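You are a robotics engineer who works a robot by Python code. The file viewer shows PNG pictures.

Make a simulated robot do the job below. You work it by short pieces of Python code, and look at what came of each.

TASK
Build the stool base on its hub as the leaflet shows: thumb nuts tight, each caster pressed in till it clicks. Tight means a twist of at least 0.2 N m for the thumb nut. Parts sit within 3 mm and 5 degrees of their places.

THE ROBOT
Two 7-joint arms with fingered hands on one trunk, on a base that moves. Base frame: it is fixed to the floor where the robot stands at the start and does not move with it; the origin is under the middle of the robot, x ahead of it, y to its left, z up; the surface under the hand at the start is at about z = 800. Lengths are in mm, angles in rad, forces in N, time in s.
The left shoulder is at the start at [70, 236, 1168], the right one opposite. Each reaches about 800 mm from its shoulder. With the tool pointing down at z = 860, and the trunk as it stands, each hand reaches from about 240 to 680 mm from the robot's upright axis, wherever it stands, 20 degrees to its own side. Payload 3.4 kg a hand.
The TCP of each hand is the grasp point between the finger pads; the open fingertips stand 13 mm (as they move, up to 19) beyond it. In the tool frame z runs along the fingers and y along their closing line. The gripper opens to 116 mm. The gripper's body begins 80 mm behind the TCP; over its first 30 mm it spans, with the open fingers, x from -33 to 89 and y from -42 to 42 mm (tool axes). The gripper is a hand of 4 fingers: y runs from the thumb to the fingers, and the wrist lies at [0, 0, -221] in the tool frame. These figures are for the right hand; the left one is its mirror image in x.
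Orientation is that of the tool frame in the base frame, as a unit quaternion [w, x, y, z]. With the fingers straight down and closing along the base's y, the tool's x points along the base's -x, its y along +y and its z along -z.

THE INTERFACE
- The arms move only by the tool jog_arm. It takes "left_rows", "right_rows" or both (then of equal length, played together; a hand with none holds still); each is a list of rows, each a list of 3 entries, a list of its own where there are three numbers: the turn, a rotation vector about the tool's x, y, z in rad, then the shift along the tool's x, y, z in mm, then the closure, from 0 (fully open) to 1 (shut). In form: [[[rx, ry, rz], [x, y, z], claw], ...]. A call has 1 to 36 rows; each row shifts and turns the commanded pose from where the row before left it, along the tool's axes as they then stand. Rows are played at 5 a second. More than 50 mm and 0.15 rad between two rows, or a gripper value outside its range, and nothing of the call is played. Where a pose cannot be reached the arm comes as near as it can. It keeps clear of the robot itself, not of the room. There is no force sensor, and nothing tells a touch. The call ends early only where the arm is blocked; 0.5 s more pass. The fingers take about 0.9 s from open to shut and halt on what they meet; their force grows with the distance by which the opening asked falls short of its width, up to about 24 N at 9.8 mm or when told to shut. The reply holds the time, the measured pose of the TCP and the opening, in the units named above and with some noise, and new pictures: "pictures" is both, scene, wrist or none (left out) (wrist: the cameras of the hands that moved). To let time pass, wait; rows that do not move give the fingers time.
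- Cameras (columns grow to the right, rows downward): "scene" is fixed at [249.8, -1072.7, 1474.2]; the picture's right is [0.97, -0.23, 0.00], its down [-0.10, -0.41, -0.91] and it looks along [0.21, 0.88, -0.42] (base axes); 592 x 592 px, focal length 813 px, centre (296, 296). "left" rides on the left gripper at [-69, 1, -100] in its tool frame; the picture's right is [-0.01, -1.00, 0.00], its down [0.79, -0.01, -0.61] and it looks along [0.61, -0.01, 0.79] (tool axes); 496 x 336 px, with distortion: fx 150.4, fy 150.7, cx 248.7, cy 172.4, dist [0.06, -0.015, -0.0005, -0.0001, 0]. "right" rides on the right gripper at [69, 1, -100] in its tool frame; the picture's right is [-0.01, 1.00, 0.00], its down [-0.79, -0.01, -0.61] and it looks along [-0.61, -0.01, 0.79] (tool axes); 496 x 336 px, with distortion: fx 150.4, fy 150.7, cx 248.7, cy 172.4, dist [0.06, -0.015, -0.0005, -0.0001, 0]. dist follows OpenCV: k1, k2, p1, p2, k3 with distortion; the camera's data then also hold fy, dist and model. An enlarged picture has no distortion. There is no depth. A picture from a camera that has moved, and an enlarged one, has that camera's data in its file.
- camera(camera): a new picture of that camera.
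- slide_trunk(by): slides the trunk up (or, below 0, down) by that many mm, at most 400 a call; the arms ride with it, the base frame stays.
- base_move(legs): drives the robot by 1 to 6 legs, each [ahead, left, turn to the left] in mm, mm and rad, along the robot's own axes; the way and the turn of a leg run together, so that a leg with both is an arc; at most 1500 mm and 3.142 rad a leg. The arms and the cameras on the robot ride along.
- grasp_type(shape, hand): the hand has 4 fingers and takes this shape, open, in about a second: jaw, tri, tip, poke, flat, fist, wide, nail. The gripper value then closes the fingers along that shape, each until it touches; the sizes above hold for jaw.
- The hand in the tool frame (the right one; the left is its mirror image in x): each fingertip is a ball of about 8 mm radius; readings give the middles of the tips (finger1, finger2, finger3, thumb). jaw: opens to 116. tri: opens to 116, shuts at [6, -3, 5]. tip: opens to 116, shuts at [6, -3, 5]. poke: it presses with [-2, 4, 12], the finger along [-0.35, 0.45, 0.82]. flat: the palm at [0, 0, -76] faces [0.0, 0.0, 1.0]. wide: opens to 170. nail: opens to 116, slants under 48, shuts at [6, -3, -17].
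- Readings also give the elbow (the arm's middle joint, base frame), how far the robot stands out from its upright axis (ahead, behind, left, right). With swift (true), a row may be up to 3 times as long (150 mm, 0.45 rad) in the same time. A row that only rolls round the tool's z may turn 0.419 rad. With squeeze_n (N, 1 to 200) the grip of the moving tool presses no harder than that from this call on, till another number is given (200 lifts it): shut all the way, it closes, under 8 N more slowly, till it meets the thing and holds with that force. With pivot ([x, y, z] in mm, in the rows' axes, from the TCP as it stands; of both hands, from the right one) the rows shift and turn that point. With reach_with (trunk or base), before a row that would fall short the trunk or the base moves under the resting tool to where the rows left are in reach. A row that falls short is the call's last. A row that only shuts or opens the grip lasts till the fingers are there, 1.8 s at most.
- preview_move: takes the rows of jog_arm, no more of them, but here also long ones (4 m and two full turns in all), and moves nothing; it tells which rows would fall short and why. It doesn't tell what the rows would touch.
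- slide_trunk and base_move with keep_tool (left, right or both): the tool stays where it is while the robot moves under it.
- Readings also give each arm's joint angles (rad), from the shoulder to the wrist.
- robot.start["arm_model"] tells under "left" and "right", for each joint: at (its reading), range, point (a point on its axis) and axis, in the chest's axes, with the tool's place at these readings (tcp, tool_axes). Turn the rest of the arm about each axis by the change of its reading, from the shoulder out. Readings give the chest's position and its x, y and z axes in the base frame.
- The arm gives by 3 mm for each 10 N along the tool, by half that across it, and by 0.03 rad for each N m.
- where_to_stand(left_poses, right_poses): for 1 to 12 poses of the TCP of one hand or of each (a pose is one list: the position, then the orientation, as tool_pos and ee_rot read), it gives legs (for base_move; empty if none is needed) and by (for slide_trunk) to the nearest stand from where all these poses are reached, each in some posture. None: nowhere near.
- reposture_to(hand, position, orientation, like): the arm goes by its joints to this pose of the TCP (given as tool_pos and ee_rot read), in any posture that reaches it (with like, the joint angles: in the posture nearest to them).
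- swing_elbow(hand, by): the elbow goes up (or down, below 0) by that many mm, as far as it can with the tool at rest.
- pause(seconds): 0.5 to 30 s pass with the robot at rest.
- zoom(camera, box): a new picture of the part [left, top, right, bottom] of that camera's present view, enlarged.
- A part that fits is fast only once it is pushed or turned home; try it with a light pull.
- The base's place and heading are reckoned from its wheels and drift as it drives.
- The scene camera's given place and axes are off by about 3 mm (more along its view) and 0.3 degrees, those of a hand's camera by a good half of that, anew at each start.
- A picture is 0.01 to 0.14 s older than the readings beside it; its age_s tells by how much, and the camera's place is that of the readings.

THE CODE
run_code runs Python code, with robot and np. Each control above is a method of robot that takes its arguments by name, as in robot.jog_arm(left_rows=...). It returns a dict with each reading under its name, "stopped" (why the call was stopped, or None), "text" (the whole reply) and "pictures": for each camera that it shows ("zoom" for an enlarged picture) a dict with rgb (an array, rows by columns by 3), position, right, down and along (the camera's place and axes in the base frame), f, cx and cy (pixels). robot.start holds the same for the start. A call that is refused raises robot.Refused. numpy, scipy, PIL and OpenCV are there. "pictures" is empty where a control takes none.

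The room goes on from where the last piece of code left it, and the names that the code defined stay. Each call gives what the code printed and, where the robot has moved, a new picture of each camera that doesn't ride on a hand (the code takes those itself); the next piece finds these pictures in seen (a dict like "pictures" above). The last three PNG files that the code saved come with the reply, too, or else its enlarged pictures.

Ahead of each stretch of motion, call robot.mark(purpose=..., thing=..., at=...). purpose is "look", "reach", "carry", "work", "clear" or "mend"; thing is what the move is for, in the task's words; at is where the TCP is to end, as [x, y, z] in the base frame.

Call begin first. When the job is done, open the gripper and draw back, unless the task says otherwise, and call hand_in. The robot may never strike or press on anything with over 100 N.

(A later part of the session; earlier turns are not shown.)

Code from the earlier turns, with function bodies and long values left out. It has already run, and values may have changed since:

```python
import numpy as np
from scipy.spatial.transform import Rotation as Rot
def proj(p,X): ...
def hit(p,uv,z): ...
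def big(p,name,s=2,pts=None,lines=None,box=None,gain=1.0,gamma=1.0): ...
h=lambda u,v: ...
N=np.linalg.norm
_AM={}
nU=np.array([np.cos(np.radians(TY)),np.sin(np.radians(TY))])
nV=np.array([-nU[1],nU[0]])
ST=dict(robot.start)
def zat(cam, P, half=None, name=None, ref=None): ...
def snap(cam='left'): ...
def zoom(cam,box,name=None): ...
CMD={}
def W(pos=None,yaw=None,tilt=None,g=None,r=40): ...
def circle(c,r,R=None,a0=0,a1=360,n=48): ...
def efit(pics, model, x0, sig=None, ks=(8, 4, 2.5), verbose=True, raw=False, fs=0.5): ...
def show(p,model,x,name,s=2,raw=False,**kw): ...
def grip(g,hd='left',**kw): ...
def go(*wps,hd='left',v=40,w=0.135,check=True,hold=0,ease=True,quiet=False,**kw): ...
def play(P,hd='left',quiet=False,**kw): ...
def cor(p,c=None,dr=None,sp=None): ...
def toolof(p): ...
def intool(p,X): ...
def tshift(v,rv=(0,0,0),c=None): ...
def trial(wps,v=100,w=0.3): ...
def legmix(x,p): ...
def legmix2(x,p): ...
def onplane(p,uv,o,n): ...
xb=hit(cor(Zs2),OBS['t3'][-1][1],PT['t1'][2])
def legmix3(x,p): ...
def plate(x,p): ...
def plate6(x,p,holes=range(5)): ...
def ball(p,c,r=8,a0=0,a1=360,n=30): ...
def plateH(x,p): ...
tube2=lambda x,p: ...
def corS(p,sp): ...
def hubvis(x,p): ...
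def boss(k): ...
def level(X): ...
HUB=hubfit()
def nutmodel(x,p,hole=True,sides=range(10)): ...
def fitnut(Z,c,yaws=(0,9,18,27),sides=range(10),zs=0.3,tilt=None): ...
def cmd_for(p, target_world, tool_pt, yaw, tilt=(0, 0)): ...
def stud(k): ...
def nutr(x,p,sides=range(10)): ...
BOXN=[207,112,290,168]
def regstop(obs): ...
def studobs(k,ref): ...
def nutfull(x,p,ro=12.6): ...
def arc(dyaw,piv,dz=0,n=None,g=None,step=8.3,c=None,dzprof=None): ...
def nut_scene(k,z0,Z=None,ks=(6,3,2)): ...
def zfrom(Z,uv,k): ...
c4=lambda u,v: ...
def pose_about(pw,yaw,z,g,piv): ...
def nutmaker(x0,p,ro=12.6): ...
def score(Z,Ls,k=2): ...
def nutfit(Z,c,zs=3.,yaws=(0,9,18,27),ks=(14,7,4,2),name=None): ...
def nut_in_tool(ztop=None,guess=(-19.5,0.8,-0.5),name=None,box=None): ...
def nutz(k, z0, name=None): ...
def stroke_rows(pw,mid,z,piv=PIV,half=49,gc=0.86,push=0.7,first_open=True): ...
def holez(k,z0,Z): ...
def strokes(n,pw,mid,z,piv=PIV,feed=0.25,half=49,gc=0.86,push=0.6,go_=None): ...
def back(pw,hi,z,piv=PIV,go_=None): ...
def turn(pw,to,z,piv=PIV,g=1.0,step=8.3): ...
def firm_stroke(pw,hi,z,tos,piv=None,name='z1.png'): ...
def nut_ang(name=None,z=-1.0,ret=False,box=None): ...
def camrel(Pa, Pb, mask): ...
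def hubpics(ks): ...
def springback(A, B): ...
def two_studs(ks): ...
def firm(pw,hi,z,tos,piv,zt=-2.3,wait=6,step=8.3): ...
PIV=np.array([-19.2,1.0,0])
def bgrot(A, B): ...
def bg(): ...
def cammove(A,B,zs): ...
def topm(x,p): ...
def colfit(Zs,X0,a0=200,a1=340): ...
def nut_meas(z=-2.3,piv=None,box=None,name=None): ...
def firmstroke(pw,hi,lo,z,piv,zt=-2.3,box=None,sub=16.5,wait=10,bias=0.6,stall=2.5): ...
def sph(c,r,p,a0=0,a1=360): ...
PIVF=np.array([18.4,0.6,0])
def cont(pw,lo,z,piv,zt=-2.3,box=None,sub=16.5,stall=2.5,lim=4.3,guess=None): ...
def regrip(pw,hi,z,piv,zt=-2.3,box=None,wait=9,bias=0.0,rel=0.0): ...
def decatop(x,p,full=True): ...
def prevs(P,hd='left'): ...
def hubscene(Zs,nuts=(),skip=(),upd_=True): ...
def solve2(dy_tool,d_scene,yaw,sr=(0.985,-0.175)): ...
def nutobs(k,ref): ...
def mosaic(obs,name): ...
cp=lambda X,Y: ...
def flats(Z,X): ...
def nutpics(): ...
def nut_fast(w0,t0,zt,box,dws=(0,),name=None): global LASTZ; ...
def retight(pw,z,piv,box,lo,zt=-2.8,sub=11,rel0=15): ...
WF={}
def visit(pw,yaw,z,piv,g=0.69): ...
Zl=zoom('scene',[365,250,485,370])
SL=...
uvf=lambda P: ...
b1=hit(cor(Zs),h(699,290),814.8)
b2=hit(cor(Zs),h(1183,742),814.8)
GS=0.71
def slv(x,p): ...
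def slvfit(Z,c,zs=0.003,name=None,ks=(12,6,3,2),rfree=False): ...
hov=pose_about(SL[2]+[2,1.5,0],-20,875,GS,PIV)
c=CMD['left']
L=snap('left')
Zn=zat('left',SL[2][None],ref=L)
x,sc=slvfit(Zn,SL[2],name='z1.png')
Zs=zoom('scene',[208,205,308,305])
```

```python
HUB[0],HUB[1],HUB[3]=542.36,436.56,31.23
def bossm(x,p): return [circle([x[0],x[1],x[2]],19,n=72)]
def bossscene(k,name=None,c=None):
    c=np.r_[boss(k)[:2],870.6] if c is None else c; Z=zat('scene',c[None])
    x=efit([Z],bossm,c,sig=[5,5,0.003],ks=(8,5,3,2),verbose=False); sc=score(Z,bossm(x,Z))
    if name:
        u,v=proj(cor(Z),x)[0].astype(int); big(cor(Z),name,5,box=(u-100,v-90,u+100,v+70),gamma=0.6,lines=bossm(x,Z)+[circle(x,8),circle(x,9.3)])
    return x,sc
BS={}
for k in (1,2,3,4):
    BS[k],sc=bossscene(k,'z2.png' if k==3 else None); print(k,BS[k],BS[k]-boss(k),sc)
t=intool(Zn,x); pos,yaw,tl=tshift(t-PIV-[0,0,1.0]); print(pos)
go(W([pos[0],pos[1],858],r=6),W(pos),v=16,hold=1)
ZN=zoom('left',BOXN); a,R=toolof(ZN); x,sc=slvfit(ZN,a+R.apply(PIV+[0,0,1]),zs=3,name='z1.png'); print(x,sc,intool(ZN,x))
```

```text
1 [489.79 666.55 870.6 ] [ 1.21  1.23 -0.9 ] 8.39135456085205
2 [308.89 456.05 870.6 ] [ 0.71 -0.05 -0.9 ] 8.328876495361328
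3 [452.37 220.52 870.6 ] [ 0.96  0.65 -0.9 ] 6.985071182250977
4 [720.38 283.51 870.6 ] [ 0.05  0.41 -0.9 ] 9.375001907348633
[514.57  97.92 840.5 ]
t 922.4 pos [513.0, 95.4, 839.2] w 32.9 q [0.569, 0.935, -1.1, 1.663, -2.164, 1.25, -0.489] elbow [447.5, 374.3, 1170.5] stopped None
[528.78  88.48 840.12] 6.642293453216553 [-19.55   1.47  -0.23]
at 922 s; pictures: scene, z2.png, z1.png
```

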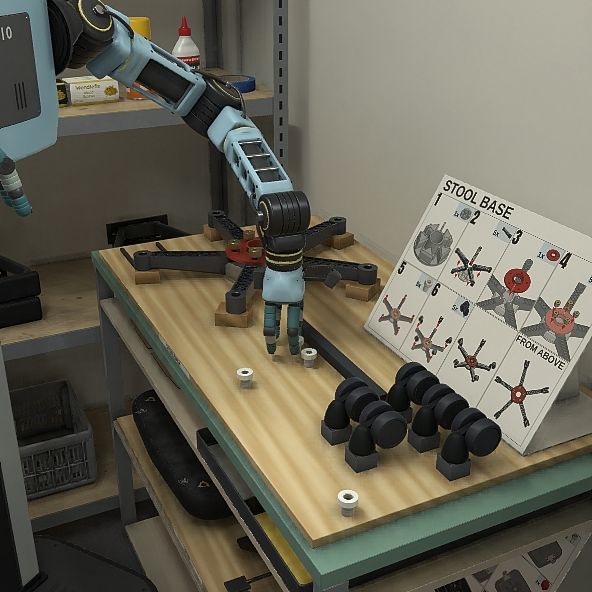

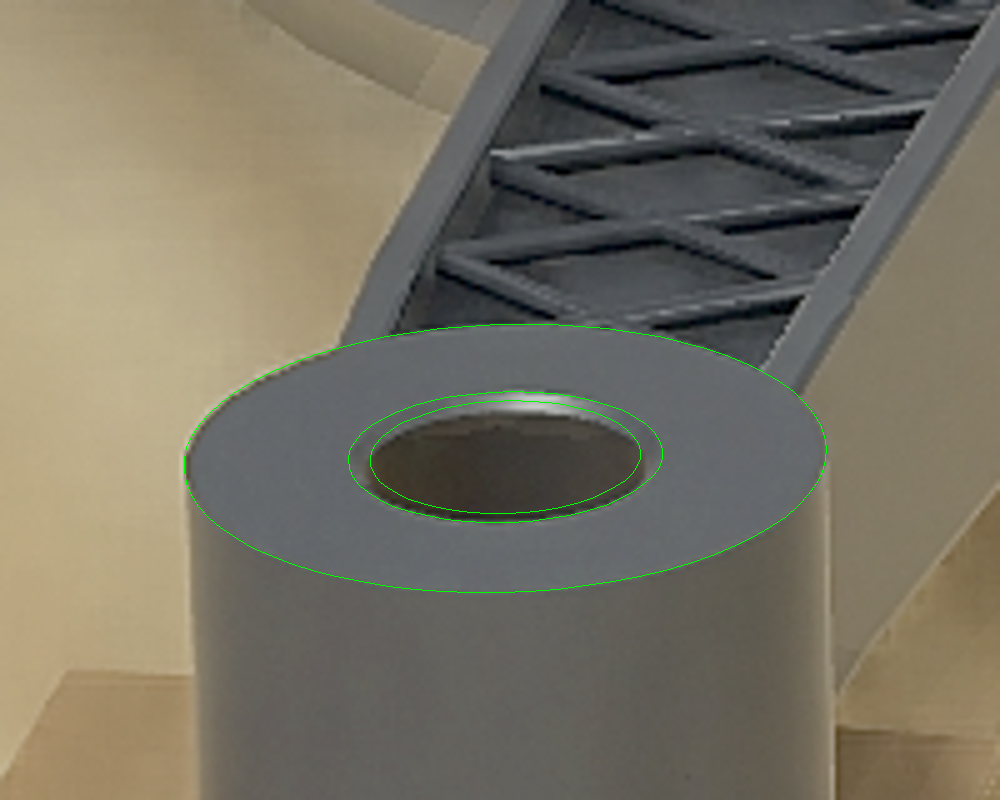

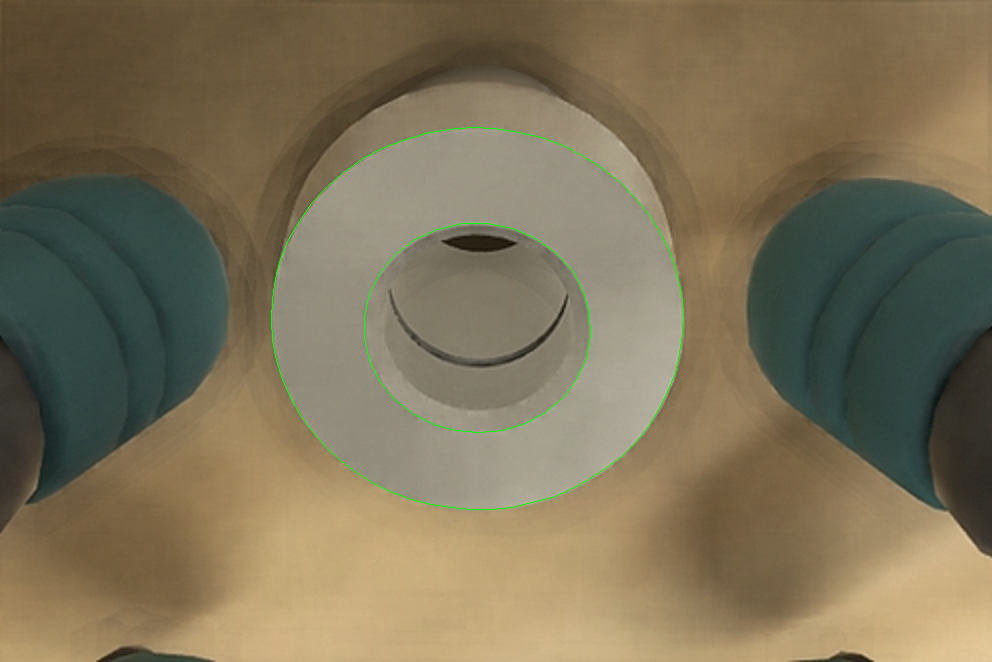

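```python
GC=0.835
pos,yaw,tl=tshift([-0.3,0.6,-0.7]); play(np.array([np.r_[pos,yaw,tl,GS],np.r_[pos,yaw,tl,GC]]))
print(ST['left_fingertips'])
ZN=zoom('left',BOXN); a,R=toolof(ZN); x,sc=slvfit(ZN,a+R.apply(PIV+[0,0,0.5]),zs=3,name='z1.png'); print(x,sc,intool(ZN,x))
def slvfull(x,p):
    R=Rot.from_rotvec(np.radians([x[3],x[4],0])); dc=np.degrees(np.arctan2(*(cor(p)['position']-x[:3])[1::-1]))
    T=lambda P:R.apply(P)+x[:3]
    return [T(circle((0,0,0),12.5,n=60)),T(circle((0,0,0),6.9,n=30)),T(circle((0,0,-8),12.5,a0=dc-55,a1=dc+55,n=24))]+([T(circle((0,0,-25.6),7.9,a0=dc-28,a1=dc+28,n=14))] if p['cam']=='left' else [T(circle((0,0,-25.6),7.9,a0=dc-80,a1=dc+80,n=24))])
xs=efit([ZN],slvfull,np.r_[x,0,0],sig=[2,2,2,5,5],ks=(5,3,2)); show(ZN,slvfull,xs,'z1.png'); print(intool(ZN,xs[:3]))
```

```text
t 923.8 pos [511.1, 94.7, 838.1] w 18.2 q [0.569, 0.939, -1.1, 1.667, -2.164, 1.25, -0.487] elbow [445.4, 376.3, 1172.8] stopped None
[[-19.4, 19.0, 4.6], [19.5, 8.6, 1.7], [18.9, -8.9, 2.4], [-18.6, -16.6, 5.3]]
[529.77  88.99 841.93] 6.349430561065674 [-20.01   1.8   -1.03]
fit [529.66  89.06 841.62  -0.76   1.29] n 129 med 0.22 inl 0.82
[-19.89   1.84  -0.72]
at 924 s; pictures: scene, z1.png
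```

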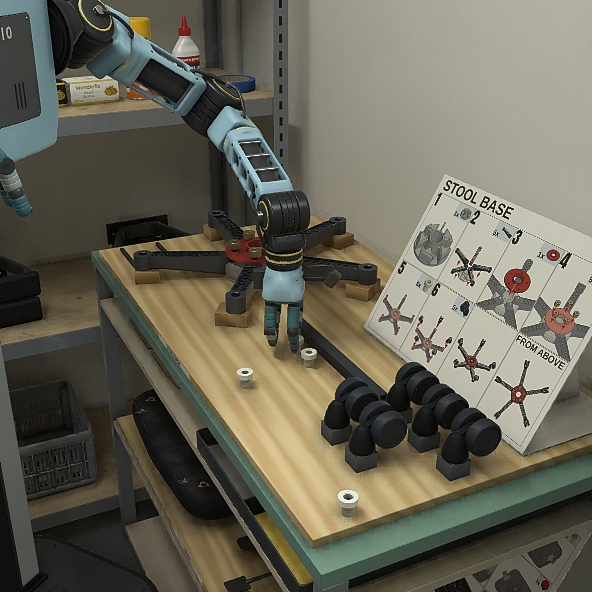

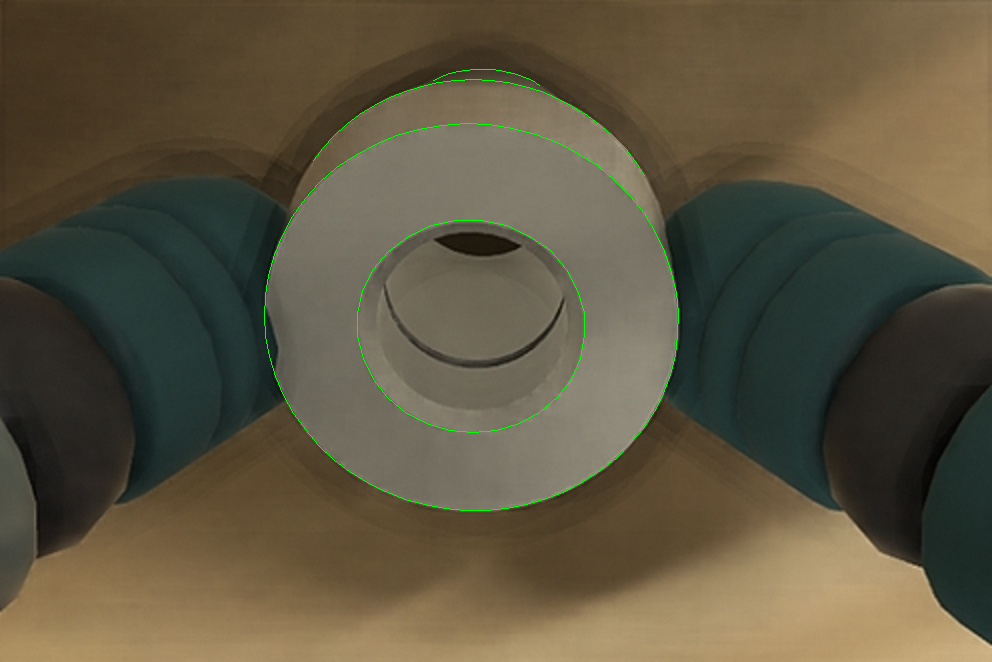

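```python
def carry_slv(k,yaw,piv,z=901,via=None,ztr=916,tilt=None):
    tgt=pose_about(BS[k]+[2,1.5,0],yaw,z,GC,piv); c=CMD['left']
    robot.mark(purpose='carry',thing='sleeve',at=[float(tgt[0]),float(tgt[1]),884.0])
    go(W([c[0],c[1],ztr],r=30),*(via or []),W([tgt[0],tgt[1],ztr],yaw=yaw,r=10),W(tgt[:3]),v=36,hold=1)
def look_slv(k,piv,box=BOXN,wide=[187,85,311,169],fit=True):
    global ZN,ZW,Zs,xs,xb
    ZN=zoom('left',box); a,R=toolof(ZN); x,sc=slvfit(ZN,a+R.apply(piv),zs=3)
    xs=efit([ZN],slvfull,np.r_[x,0,0],sig=[2,2,2,5,5],ks=(5,3,2),verbose=False)
    ZW=zoom('left',wide); Zs=zat('scene',(BS[k]+[0,0,12])[None])
    print('sleeve',xs,intool(ZN,xs[:3]),'score',round(score(ZN,slvfull(xs,ZN)),1))
    big(cor(ZW),'z1.png',2,gamma=0.6,lines=slvfull(xs,ZW)+[circle(BS[k],19),circle(BS[k],9.3)])
    u,v=proj(cor(Zs),BS[k]+[0,0,12])[0].astype(int)
    big(cor(Zs),'z2.png',5,box=(u-100,v-100,u+100,v+80),gamma=0.7,lines=slvfull(xs,Zs)+[circle(BS[k],19)])
carry_slv(3,42,np.array([-19.9,1.8,0]))
look_slv(3,np.array([-19.9,1.8,-0.7]))
```

```text
t 926.8 pos [438.5, 204.9, 898.8] w 19.3 q [0.29, 1.442, -1.004, 2.25, -2.159, 1.133, 0.805] elbow [430.6, 470.5, 1264.7] stopped None
sleeve [449.67 217.37 900.77  -0.53   0.29] [-19.98   1.61   0.31] score 7.0
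at 927 s; pictures: scene, z1.png, z2.png
```

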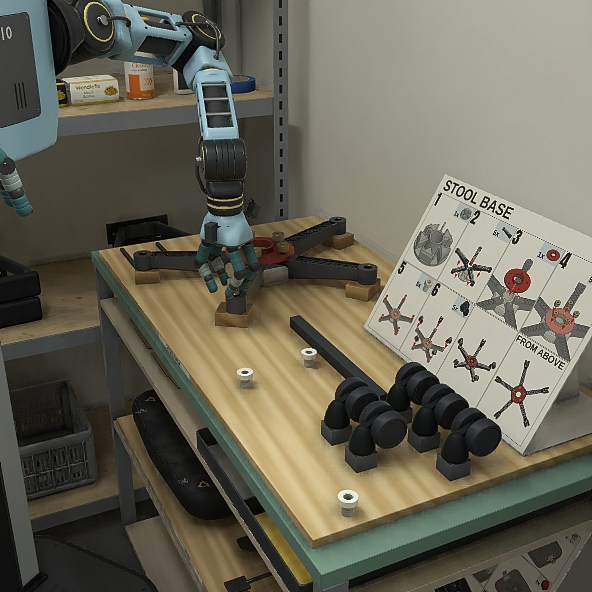

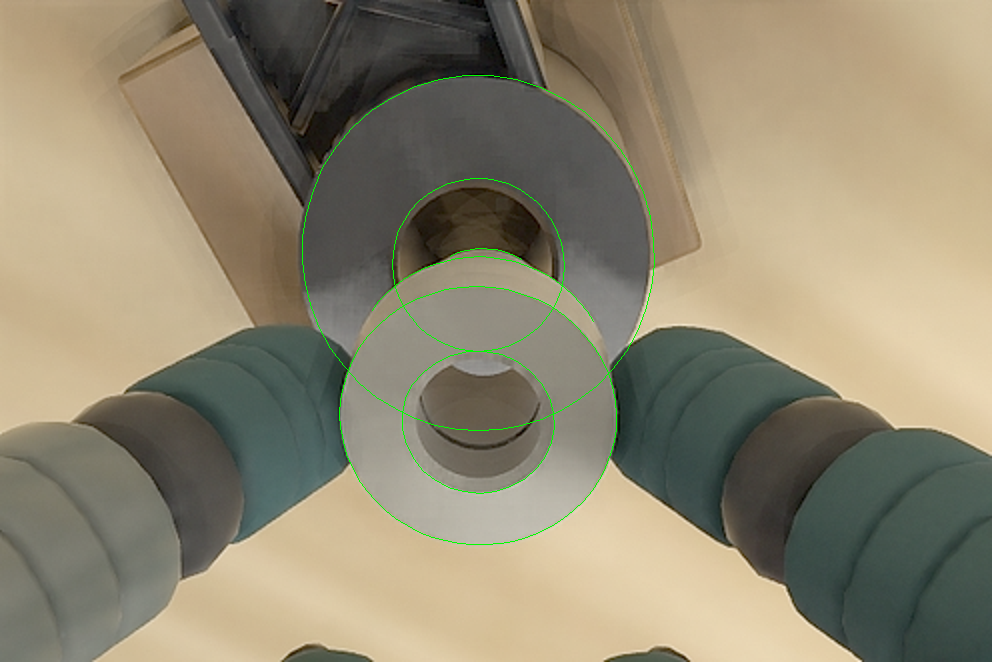

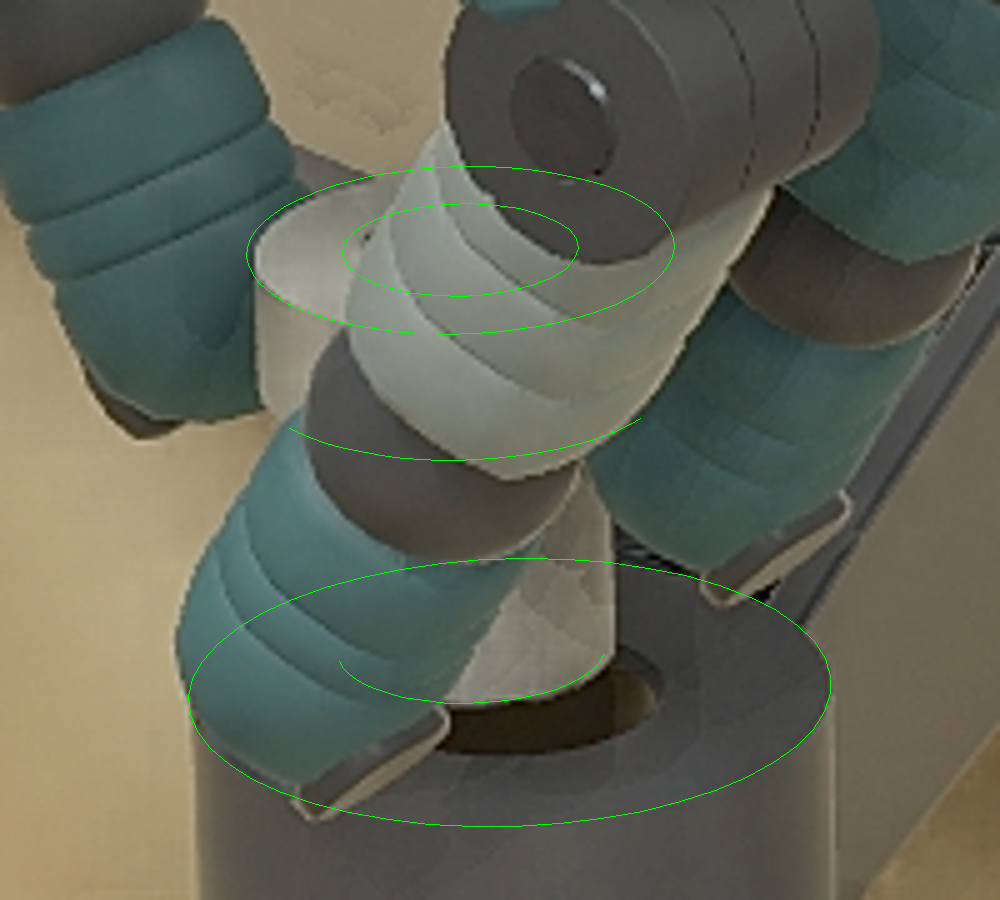

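```python
def bossarc(x,p,span=95):
    dc=np.degrees(np.arctan2(*(cor(p)['position']-x[:3])[1::-1]))
    return [circle(x[:3],19,a0=dc-span,a1=dc+span,n=60),circle(x[:3]-[0,0,1.0],8.3,a0=dc-75,a1=dc+75,n=20)][:1]
def align(k,span=95):
    global xb
    m=lambda x,p:bossarc(x,p,span)
    xb=efit([ZW],m,BS[k].copy(),sig=[3,3,0.7],ks=(8,5,3,2),verbose=False)
    Rs=Rot.from_rotvec(np.radians([xs[3],xs[4],0])); bot=xs[:3]+Rs.apply([0,0,-25.6])
    d=bot-xb; print('boss',xb-BS[k],'score %.1f'%score(ZW,m(xb,ZW)),'bottom minus boss',d); return d
d=align(3)
c=CMD['left'].copy(); p1=c[:3]+[-d[0],-d[1],-(d[2]-2.2)]
play(np.array([np.r_[p1,c[3:]]]*2))
look_slv(3,np.array([-19.9,1.7,0])); d=align(3)
```

```text
boss [-0.42  0.3  -0.06] score 9.0 bottom minus boss [-2.41 -3.69  4.63]
t 927.6 pos [439.6, 208.7, 897.9] w 19.3 q [0.284, 1.452, -1.007, 2.239, -2.155, 1.115, 0.792] elbow [430.9, 474.9, 1266.5] stopped None
sleeve [453.16 222.39 898.02  -0.48   0.27] [-19.99   1.61   0.3 ] score 7.2
boss [0.54 1.33 0.1 ] score 8.7 bottom minus boss [0.14 0.32 1.72]
at 928 s; pictures: scene, z1.png, z2.png
```

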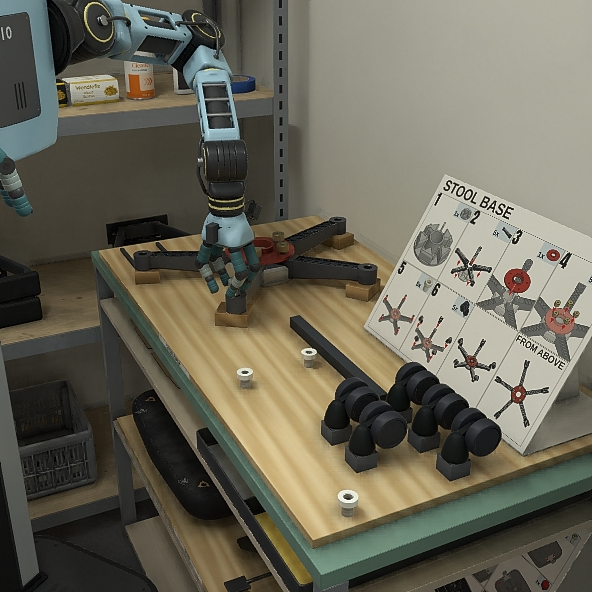

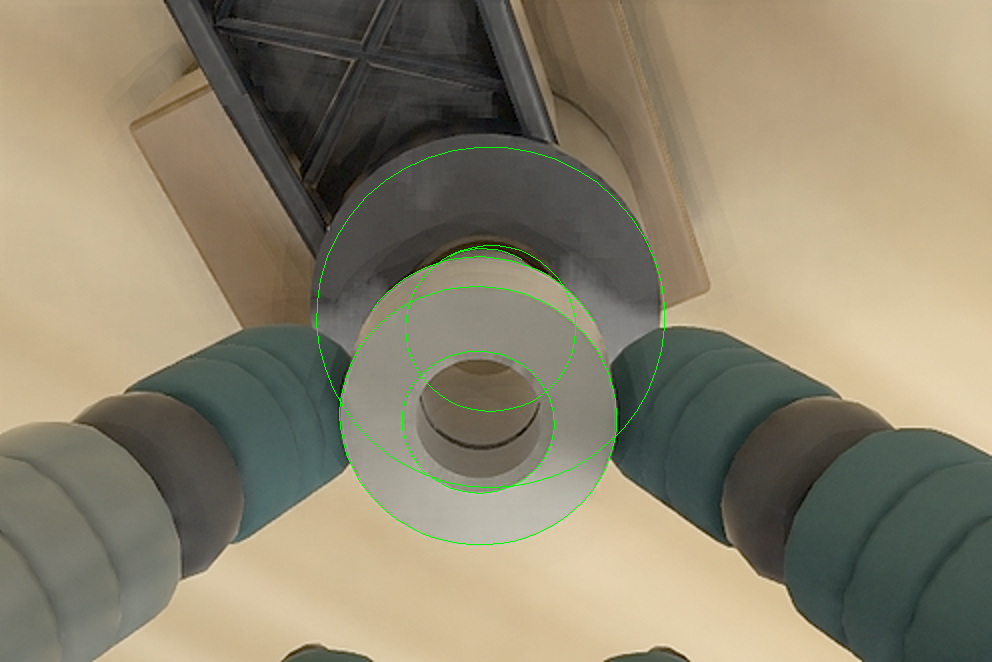

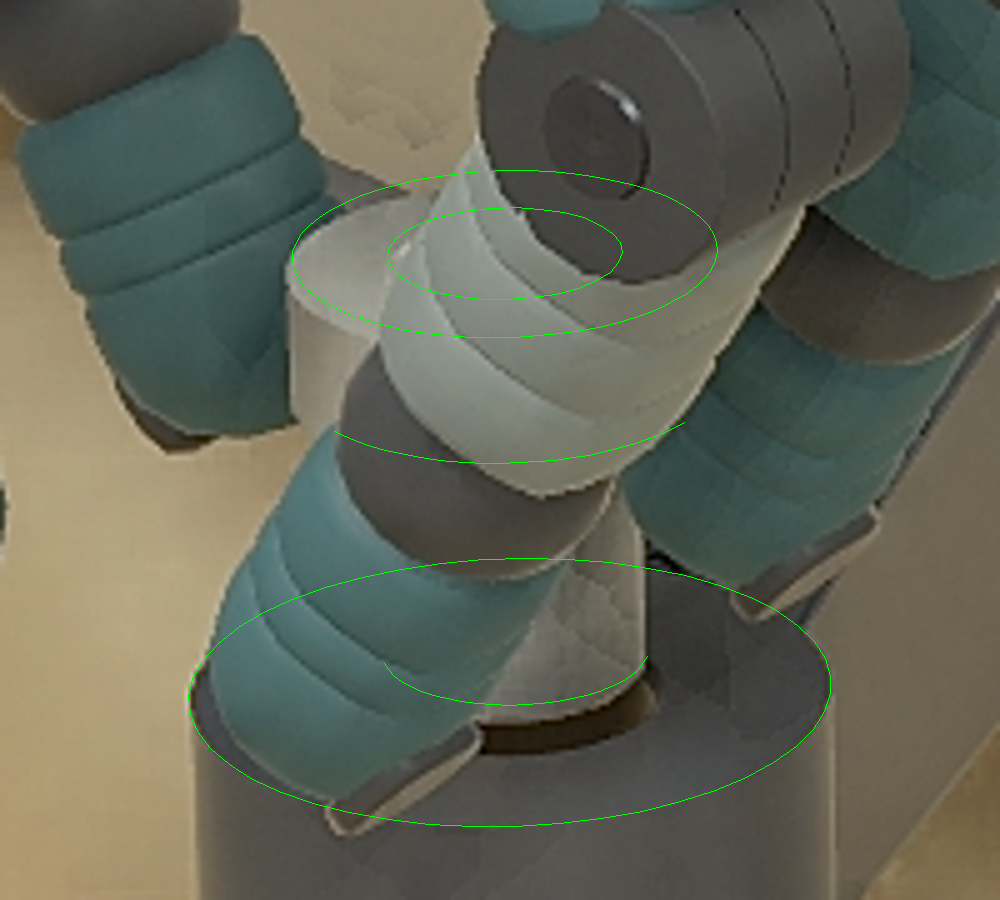

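```python
c=CMD['left'].copy(); p1=c[:3]+[-d[0],-d[1],-1.5]; dz=d[2]+12.0-1.5
play(np.array([np.r_[p1-[0,0,f],c[3:]] for f in (0,2.5,dz*0.6,dz,dz)]))
look_slv(3,np.array([-19.9,1.7,0]))
big(cor(ZW),'z0.png',2,gamma=0.6,lines=slvfull(xs,ZW))
```

```text
t 928.9 pos [439.7, 208.1, 884.1] w 18.9 q [0.271, 1.417, -1.021, 2.204, -2.189, 1.103, 0.791] elbow [432.8, 471.8, 1263.1] stopped None
sleeve [453.13 222.31 883.81   2.52   3.5 ] [-21.43   1.45   0.65] score 3.3
at 929 s; pictures: scene, z1.png, z2.png, z0.png
```

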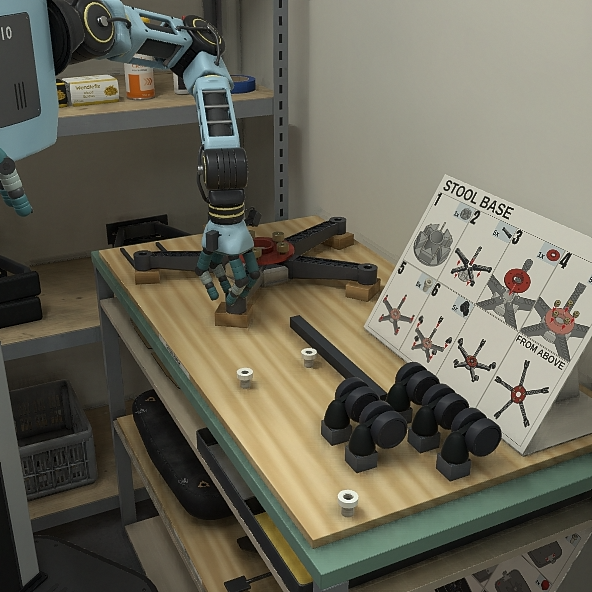

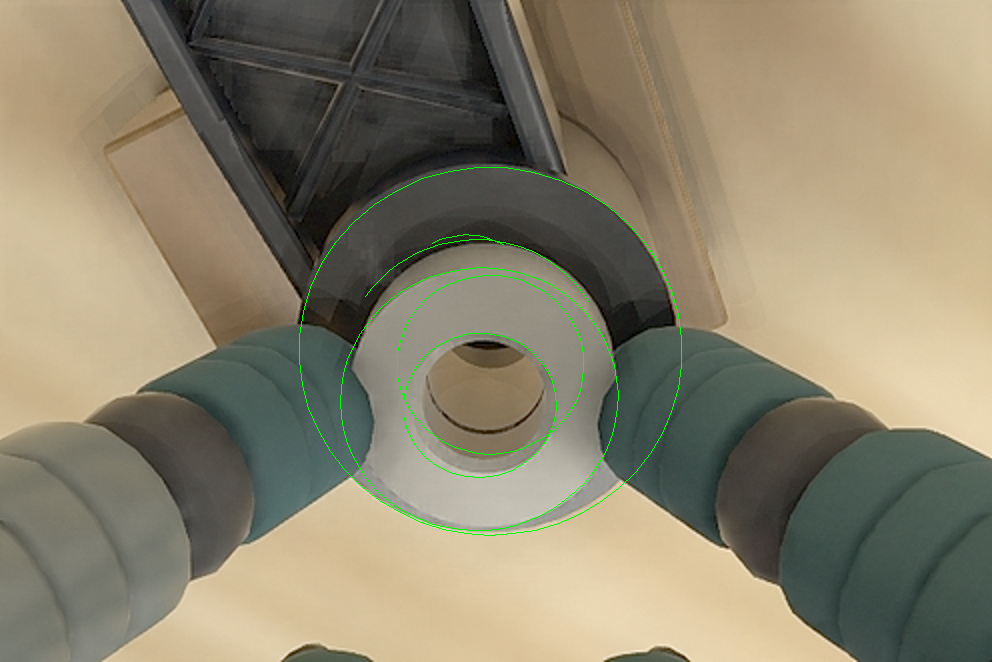

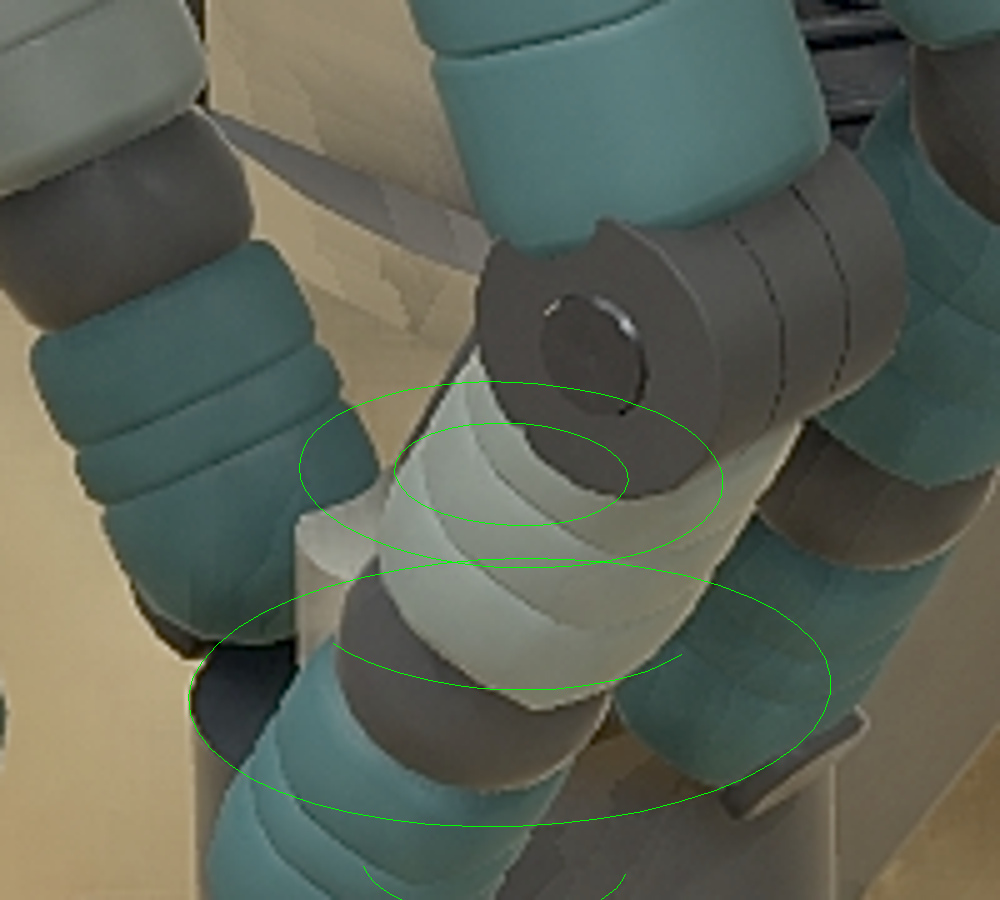

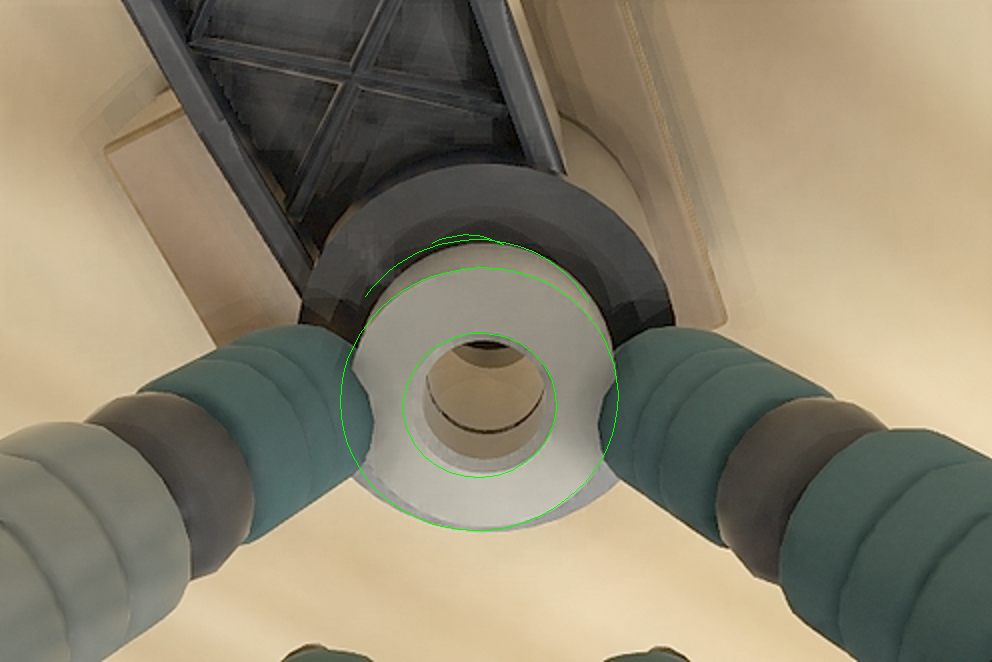

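```python
grip(GS)
Zs=zat('scene',(BS[3]+[0,0,12])[None]); u,v=proj(cor(Zs),BS[3]+[0,0,8])[0].astype(int)
big(cor(Zs),'z2.png',5,box=(u-100,v-80,u+100,v+80),gamma=0.7,lines=[circle(BS[3]+[0,0,8],12.5),circle(BS[3],19)])
ZN=zoom('left',BOXN); a,R=toolof(ZN); x,sc=slvfit(ZN,BS[3]+[0,0,8.5],zs=3,name='z1.png',ks=(14,8,4,2)); print(x,sc,intool(ZN,x))
ZW=zoom('left',[187,85,311,169]); xb=efit([ZW],bossarc,BS[3].copy(),sig=[3,3,2],ks=(8,5,3,2)); print(x-xb)
```

```text
t 930.0 pos [439.2, 209.2, 883.8] w 34.2 q [0.269, 1.415, -1.021, 2.203, -2.189, 1.101, 0.791] elbow [432.8, 471.8, 1263.1] stopped None
[[-18.6, 25.2, 5.7], [19.1, 23.7, 3.6], [18.1, -24.8, 5.1], [-18.4, -24.7, 4.6]]
[453.43 221.29 877.93] 6.954951286315918 [-20.14   0.99   5.28]
fit [453.37 221.32 869.73] n 63 med 0.11 inl 0.95
[ 0.06 -0.03  8.2 ]
at 930 s; pictures: scene, z2.png, z1.png
```

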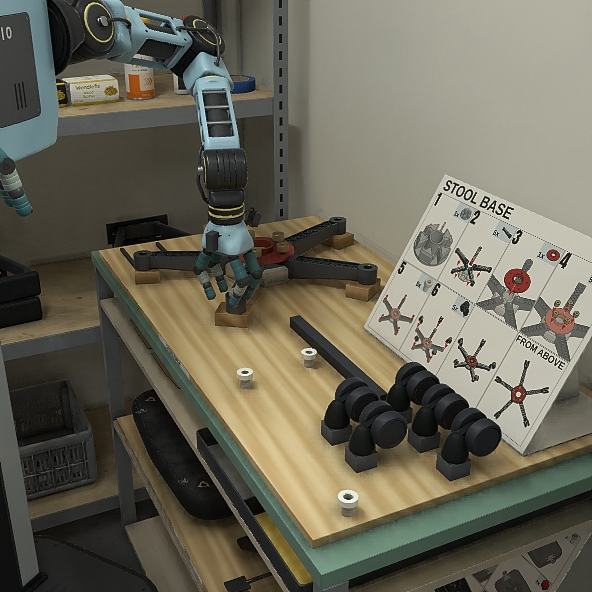

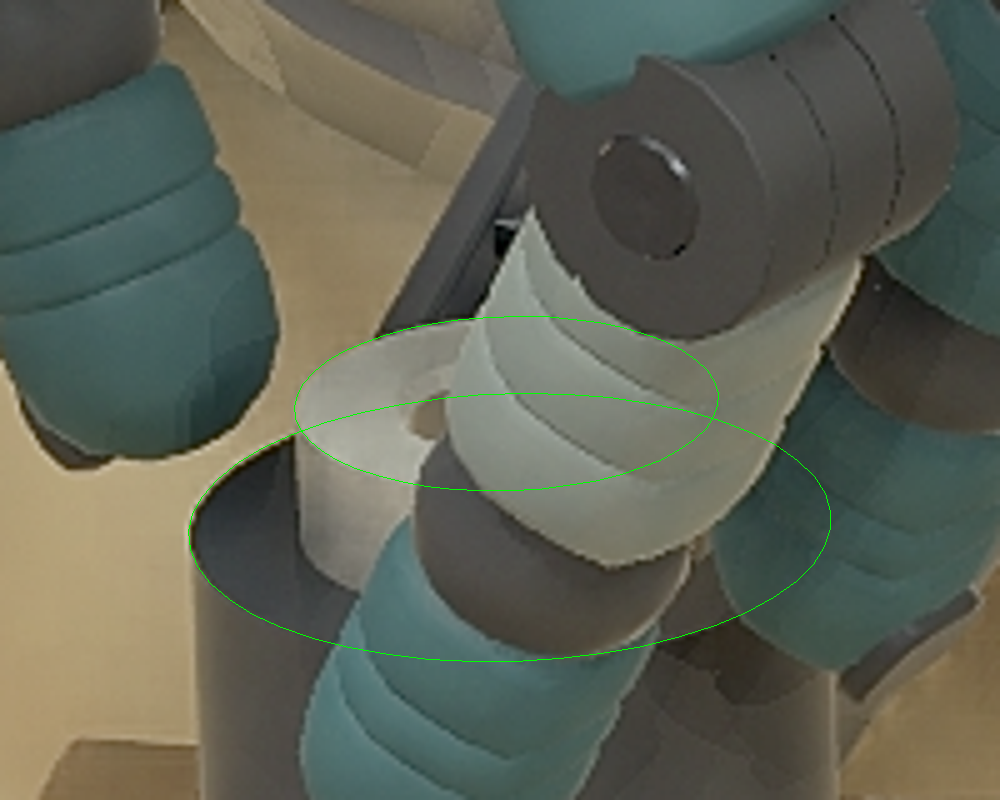

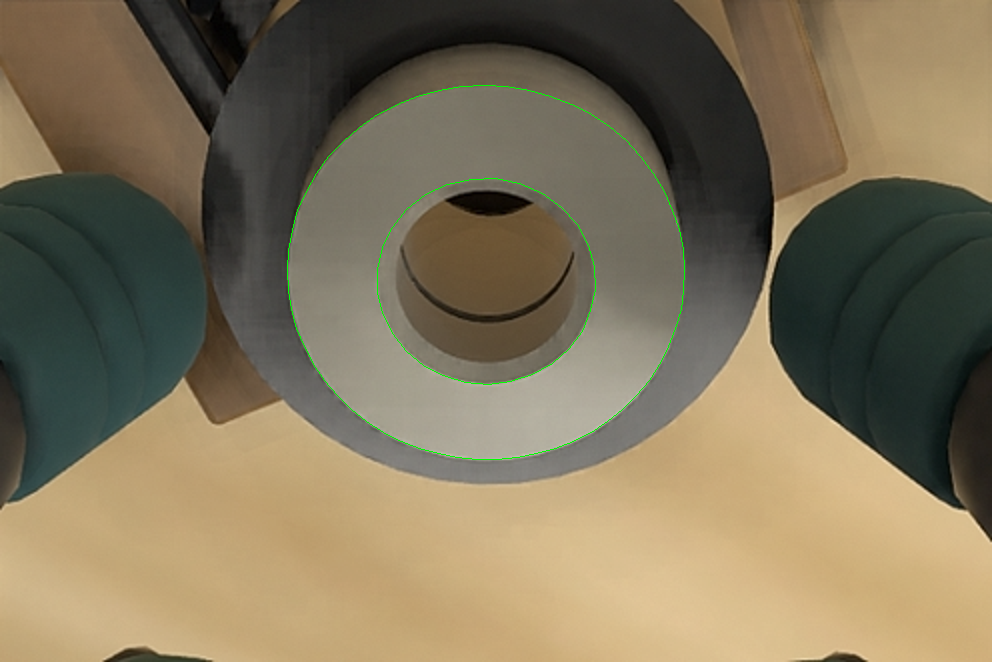

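```python
c=CMD['left']
for piv in (PIV,PIVF):
  for yaw,yaw2 in ((20,20),(20,50),(20,-20),(30,130),(30,170)):
    a=pose_about(SL[3]+[2,1.5,0],yaw,885,0.7,piv); b=pose_about(BS[2]+[2,1.5,0],yaw2,905,0.7,piv)
    print(piv[0],yaw,yaw2,trial([W([c[0],c[1],905],r=10),W([a[0],a[1],900],yaw=yaw,r=20),W([a[0],a[1],842],r=0),W([a[0],a[1],915],r=20),W([b[0],b[1],915],yaw=yaw2,r=0),W([b[0],b[1],884])],v=45,w=0.14))
```

```text
-19.2 20 20 (19, 'left hand would fall short: row 15, 16, 17, 18 (row 15: joint 4 at its end (1 is at the shoulder); short by 34.0 mm and 0.0 rad; another posture of the arm reaches the last pose; with reach_with the robot looks for a place from which the rows are in reach)')
-19.2 20 50 (19, 'left hand would fall short: row 15, 16, 17, 18 (row 15: joint 4 at its end (1 is at the shoulder); short by 23.0 mm and 0.017 rad; another posture of the arm reaches the last pose; with reach_with the robot looks for a place from which the rows are in reach)')
-19.2 20 -20 (19, 'left hand would fall short: row 15, 16, 17, 18 (row 15: joint 4 at its end (1 is at the shoulder); short by 34.0 mm and 0.052 rad; another posture of the arm reaches the last pose; with reach_with the robot looks for a place from which the rows are in reach)')
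-19.2 30 130 (21, 'every row is in reach')
-19.2 30 170 (26, 'every row is in reach')
18.4 20 20 (19, 'every row is in reach')
18.4 20 50 (19, 'every row is in reach')
18.4 20 -20 (19, 'every row is in reach')
18.4 30 130 (21, 'every row is in reach')
18.4 30 170 (26, 'left hand would fall short: row 21 (row 21: joint 4 at its end (1 is at the shoulder); short by 28.0 mm and 0.14 rad; another posture of the arm reaches the last pose; with reach_with the robot looks for a place from which the rows are in reach)')
at 930 s; pictures: scene
```

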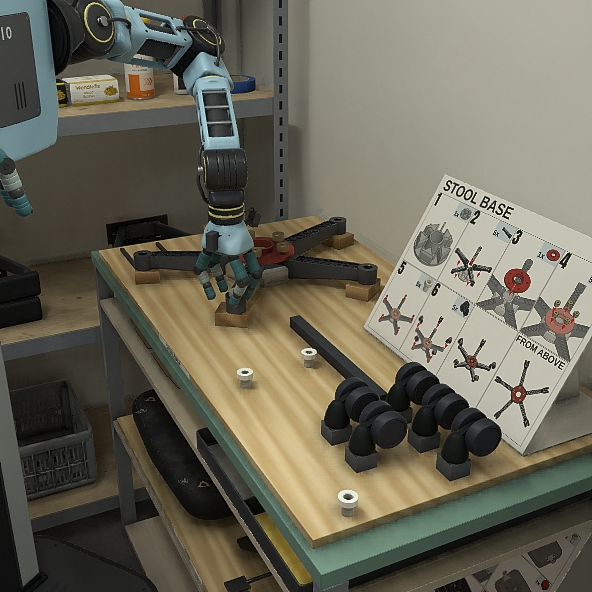

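```python
def hover_slv(i,yaw,piv,ztr=903,zh=872,via=None):
    global Zn,xh
    hov=pose_about(SL[i]+[2,1.5,0],yaw,zh,GS,piv); c=CMD['left']
    robot.mark(purpose='reach',thing='sleeve',at=[float(hov[0]),float(hov[1]),841.0])
    go(W([c[0],c[1],ztr],r=10),*(via or []),W([hov[0],hov[1],ztr-5],yaw=yaw,g=GS,r=20),W(hov[:3]),v=38,hold=1)
    L=snap('left'); Zn=zat('left',SL[i][None],ref=L); xh,sc=slvfit(Zn,SL[i],name='z1.png'); print(xh,sc,intool(Zn,xh)); return sc
def down_slv(piv,box=BOXN):
    global ZN
    t=intool(Zn,xh); pos,yaw,tl=tshift(t-piv-[0,0,1.2])
    go(W([pos[0],pos[1],pos[2]+17],r=5),W(pos),v=16,hold=1)
    ZN=zoom('left',box); a,R=toolof(ZN); x,sc=slvfit(ZN,a+R.apply(piv+[0,0,1]),zs=3,name='z1.png'); t=intool(ZN,x); print(x,sc,t); return t,sc
def close_slv(t,piv,box=BOXN):
    global ZN,xs
    pos,yaw,tl=tshift(t-piv-[0,0,0.5]); play(np.array([np.r_[pos,yaw,tl,GS],np.r_[pos,yaw,tl,GC]]))
    ZN=zoom('left',box); a,R=toolof(ZN); x,sc=slvfit(ZN,a+R.apply(piv),zs=3)
    xs=efit([ZN],slvfull,np.r_[x,0,0],sig=[2,2,2,5,5],ks=(5,3,2),verbose=False); show(ZN,slvfull,xs,'z1.png'); t=intool(ZN,xs[:3]); print(xs,t,ST['left_fingertips']); return t
PS=np.array([-19.2,1.3,0])
sc=hover_slv(3,2,PS)
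Zs=zoom('scene',[200,255,280,335]); big(cor(Zs),'z2.png',2,gamma=0.7)
if sc>5:
    t,sc=down_slv(PS)
    if sc>5 and N(t-PS)<3: t=close_slv(t,PS)
```

```text
t 932.5 pos [517.3, 36.8, 870.0] w 34.0 q [0.7, 0.787, -1.096, 1.573, -2.154, 1.382, -0.098] elbow [454.2, 327.3, 1163.2] stopped None
[537.48  40.42 840.4 ] 7.757150650024414 [-21.34   3.76  31.3 ]
t 933.7 pos [519.0, 38.3, 840.1] w 34.0 q [0.675, 0.75, -1.117, 1.484, -2.178, 1.312, -0.129] elbow [447.9, 321.8, 1155.8] stopped None
[537.97  37.95 840.05] 5.348959445953369 [-19.82   1.51   1.23]
t 935.2 pos [520.2, 39.5, 839.3] w 17.8 q [0.675, 0.749, -1.117, 1.48, -2.178, 1.311, -0.131] elbow [448.3, 321.8, 1156.1] stopped None
[536.66  38.5  840.88  -0.21   0.52] [-19.06   0.41  -0.06] [[-19.4, 17.8, 5.7], [19.6, 10.9, 2.5], [19.1, -11.1, 2.1], [-19.5, -17.7, 4.8]]
at 935 s; pictures: scene, z2.png, z1.png
```

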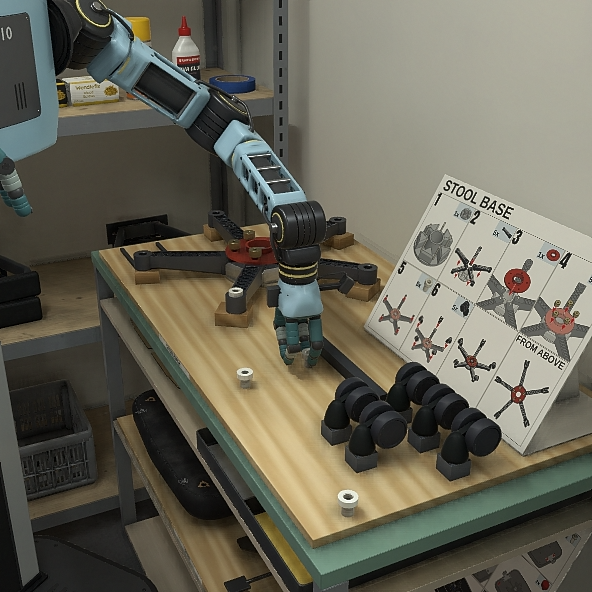

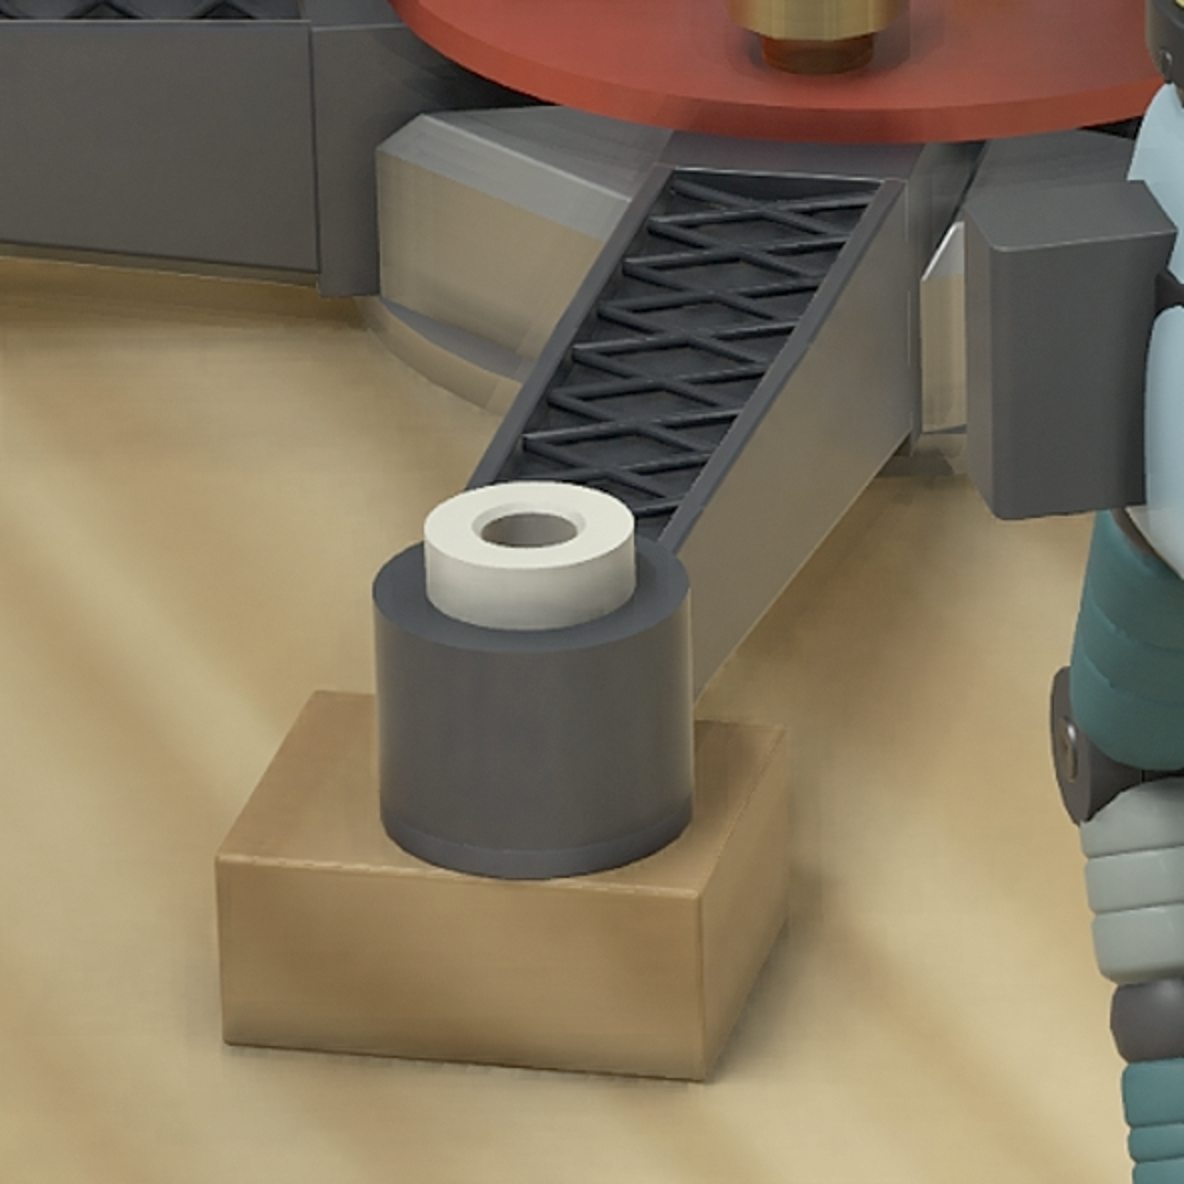

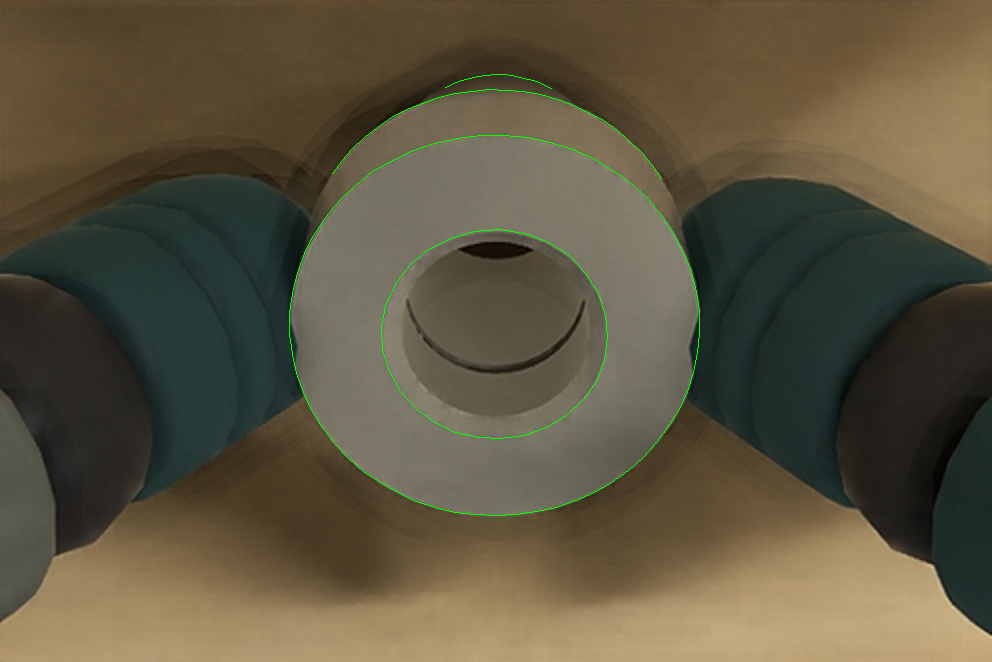

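```python
carry_slv(4,0,t*[1,1,0],z=902,via=[W([590,190,916],r=60)])
look_slv(4,t); d=align(4)
```

```text
t 938.4 pos [699.7, 284.1, 901.6] w 18.9 q [0.613, 1.236, -0.93, 1.194, -1.73, 1.204, -0.93] elbow [456.8, 428.3, 1238.1] stopped None
sleeve [717.47 281.76 902.08   0.81   0.42] [-19.2    0.36   0.38] score 7.8
boss [-0.18 -0.35  0.51] score 8.9 bottom minus boss [-2.92 -1.03  5.38]
at 938 s; pictures: scene, z1.png, z2.png
```

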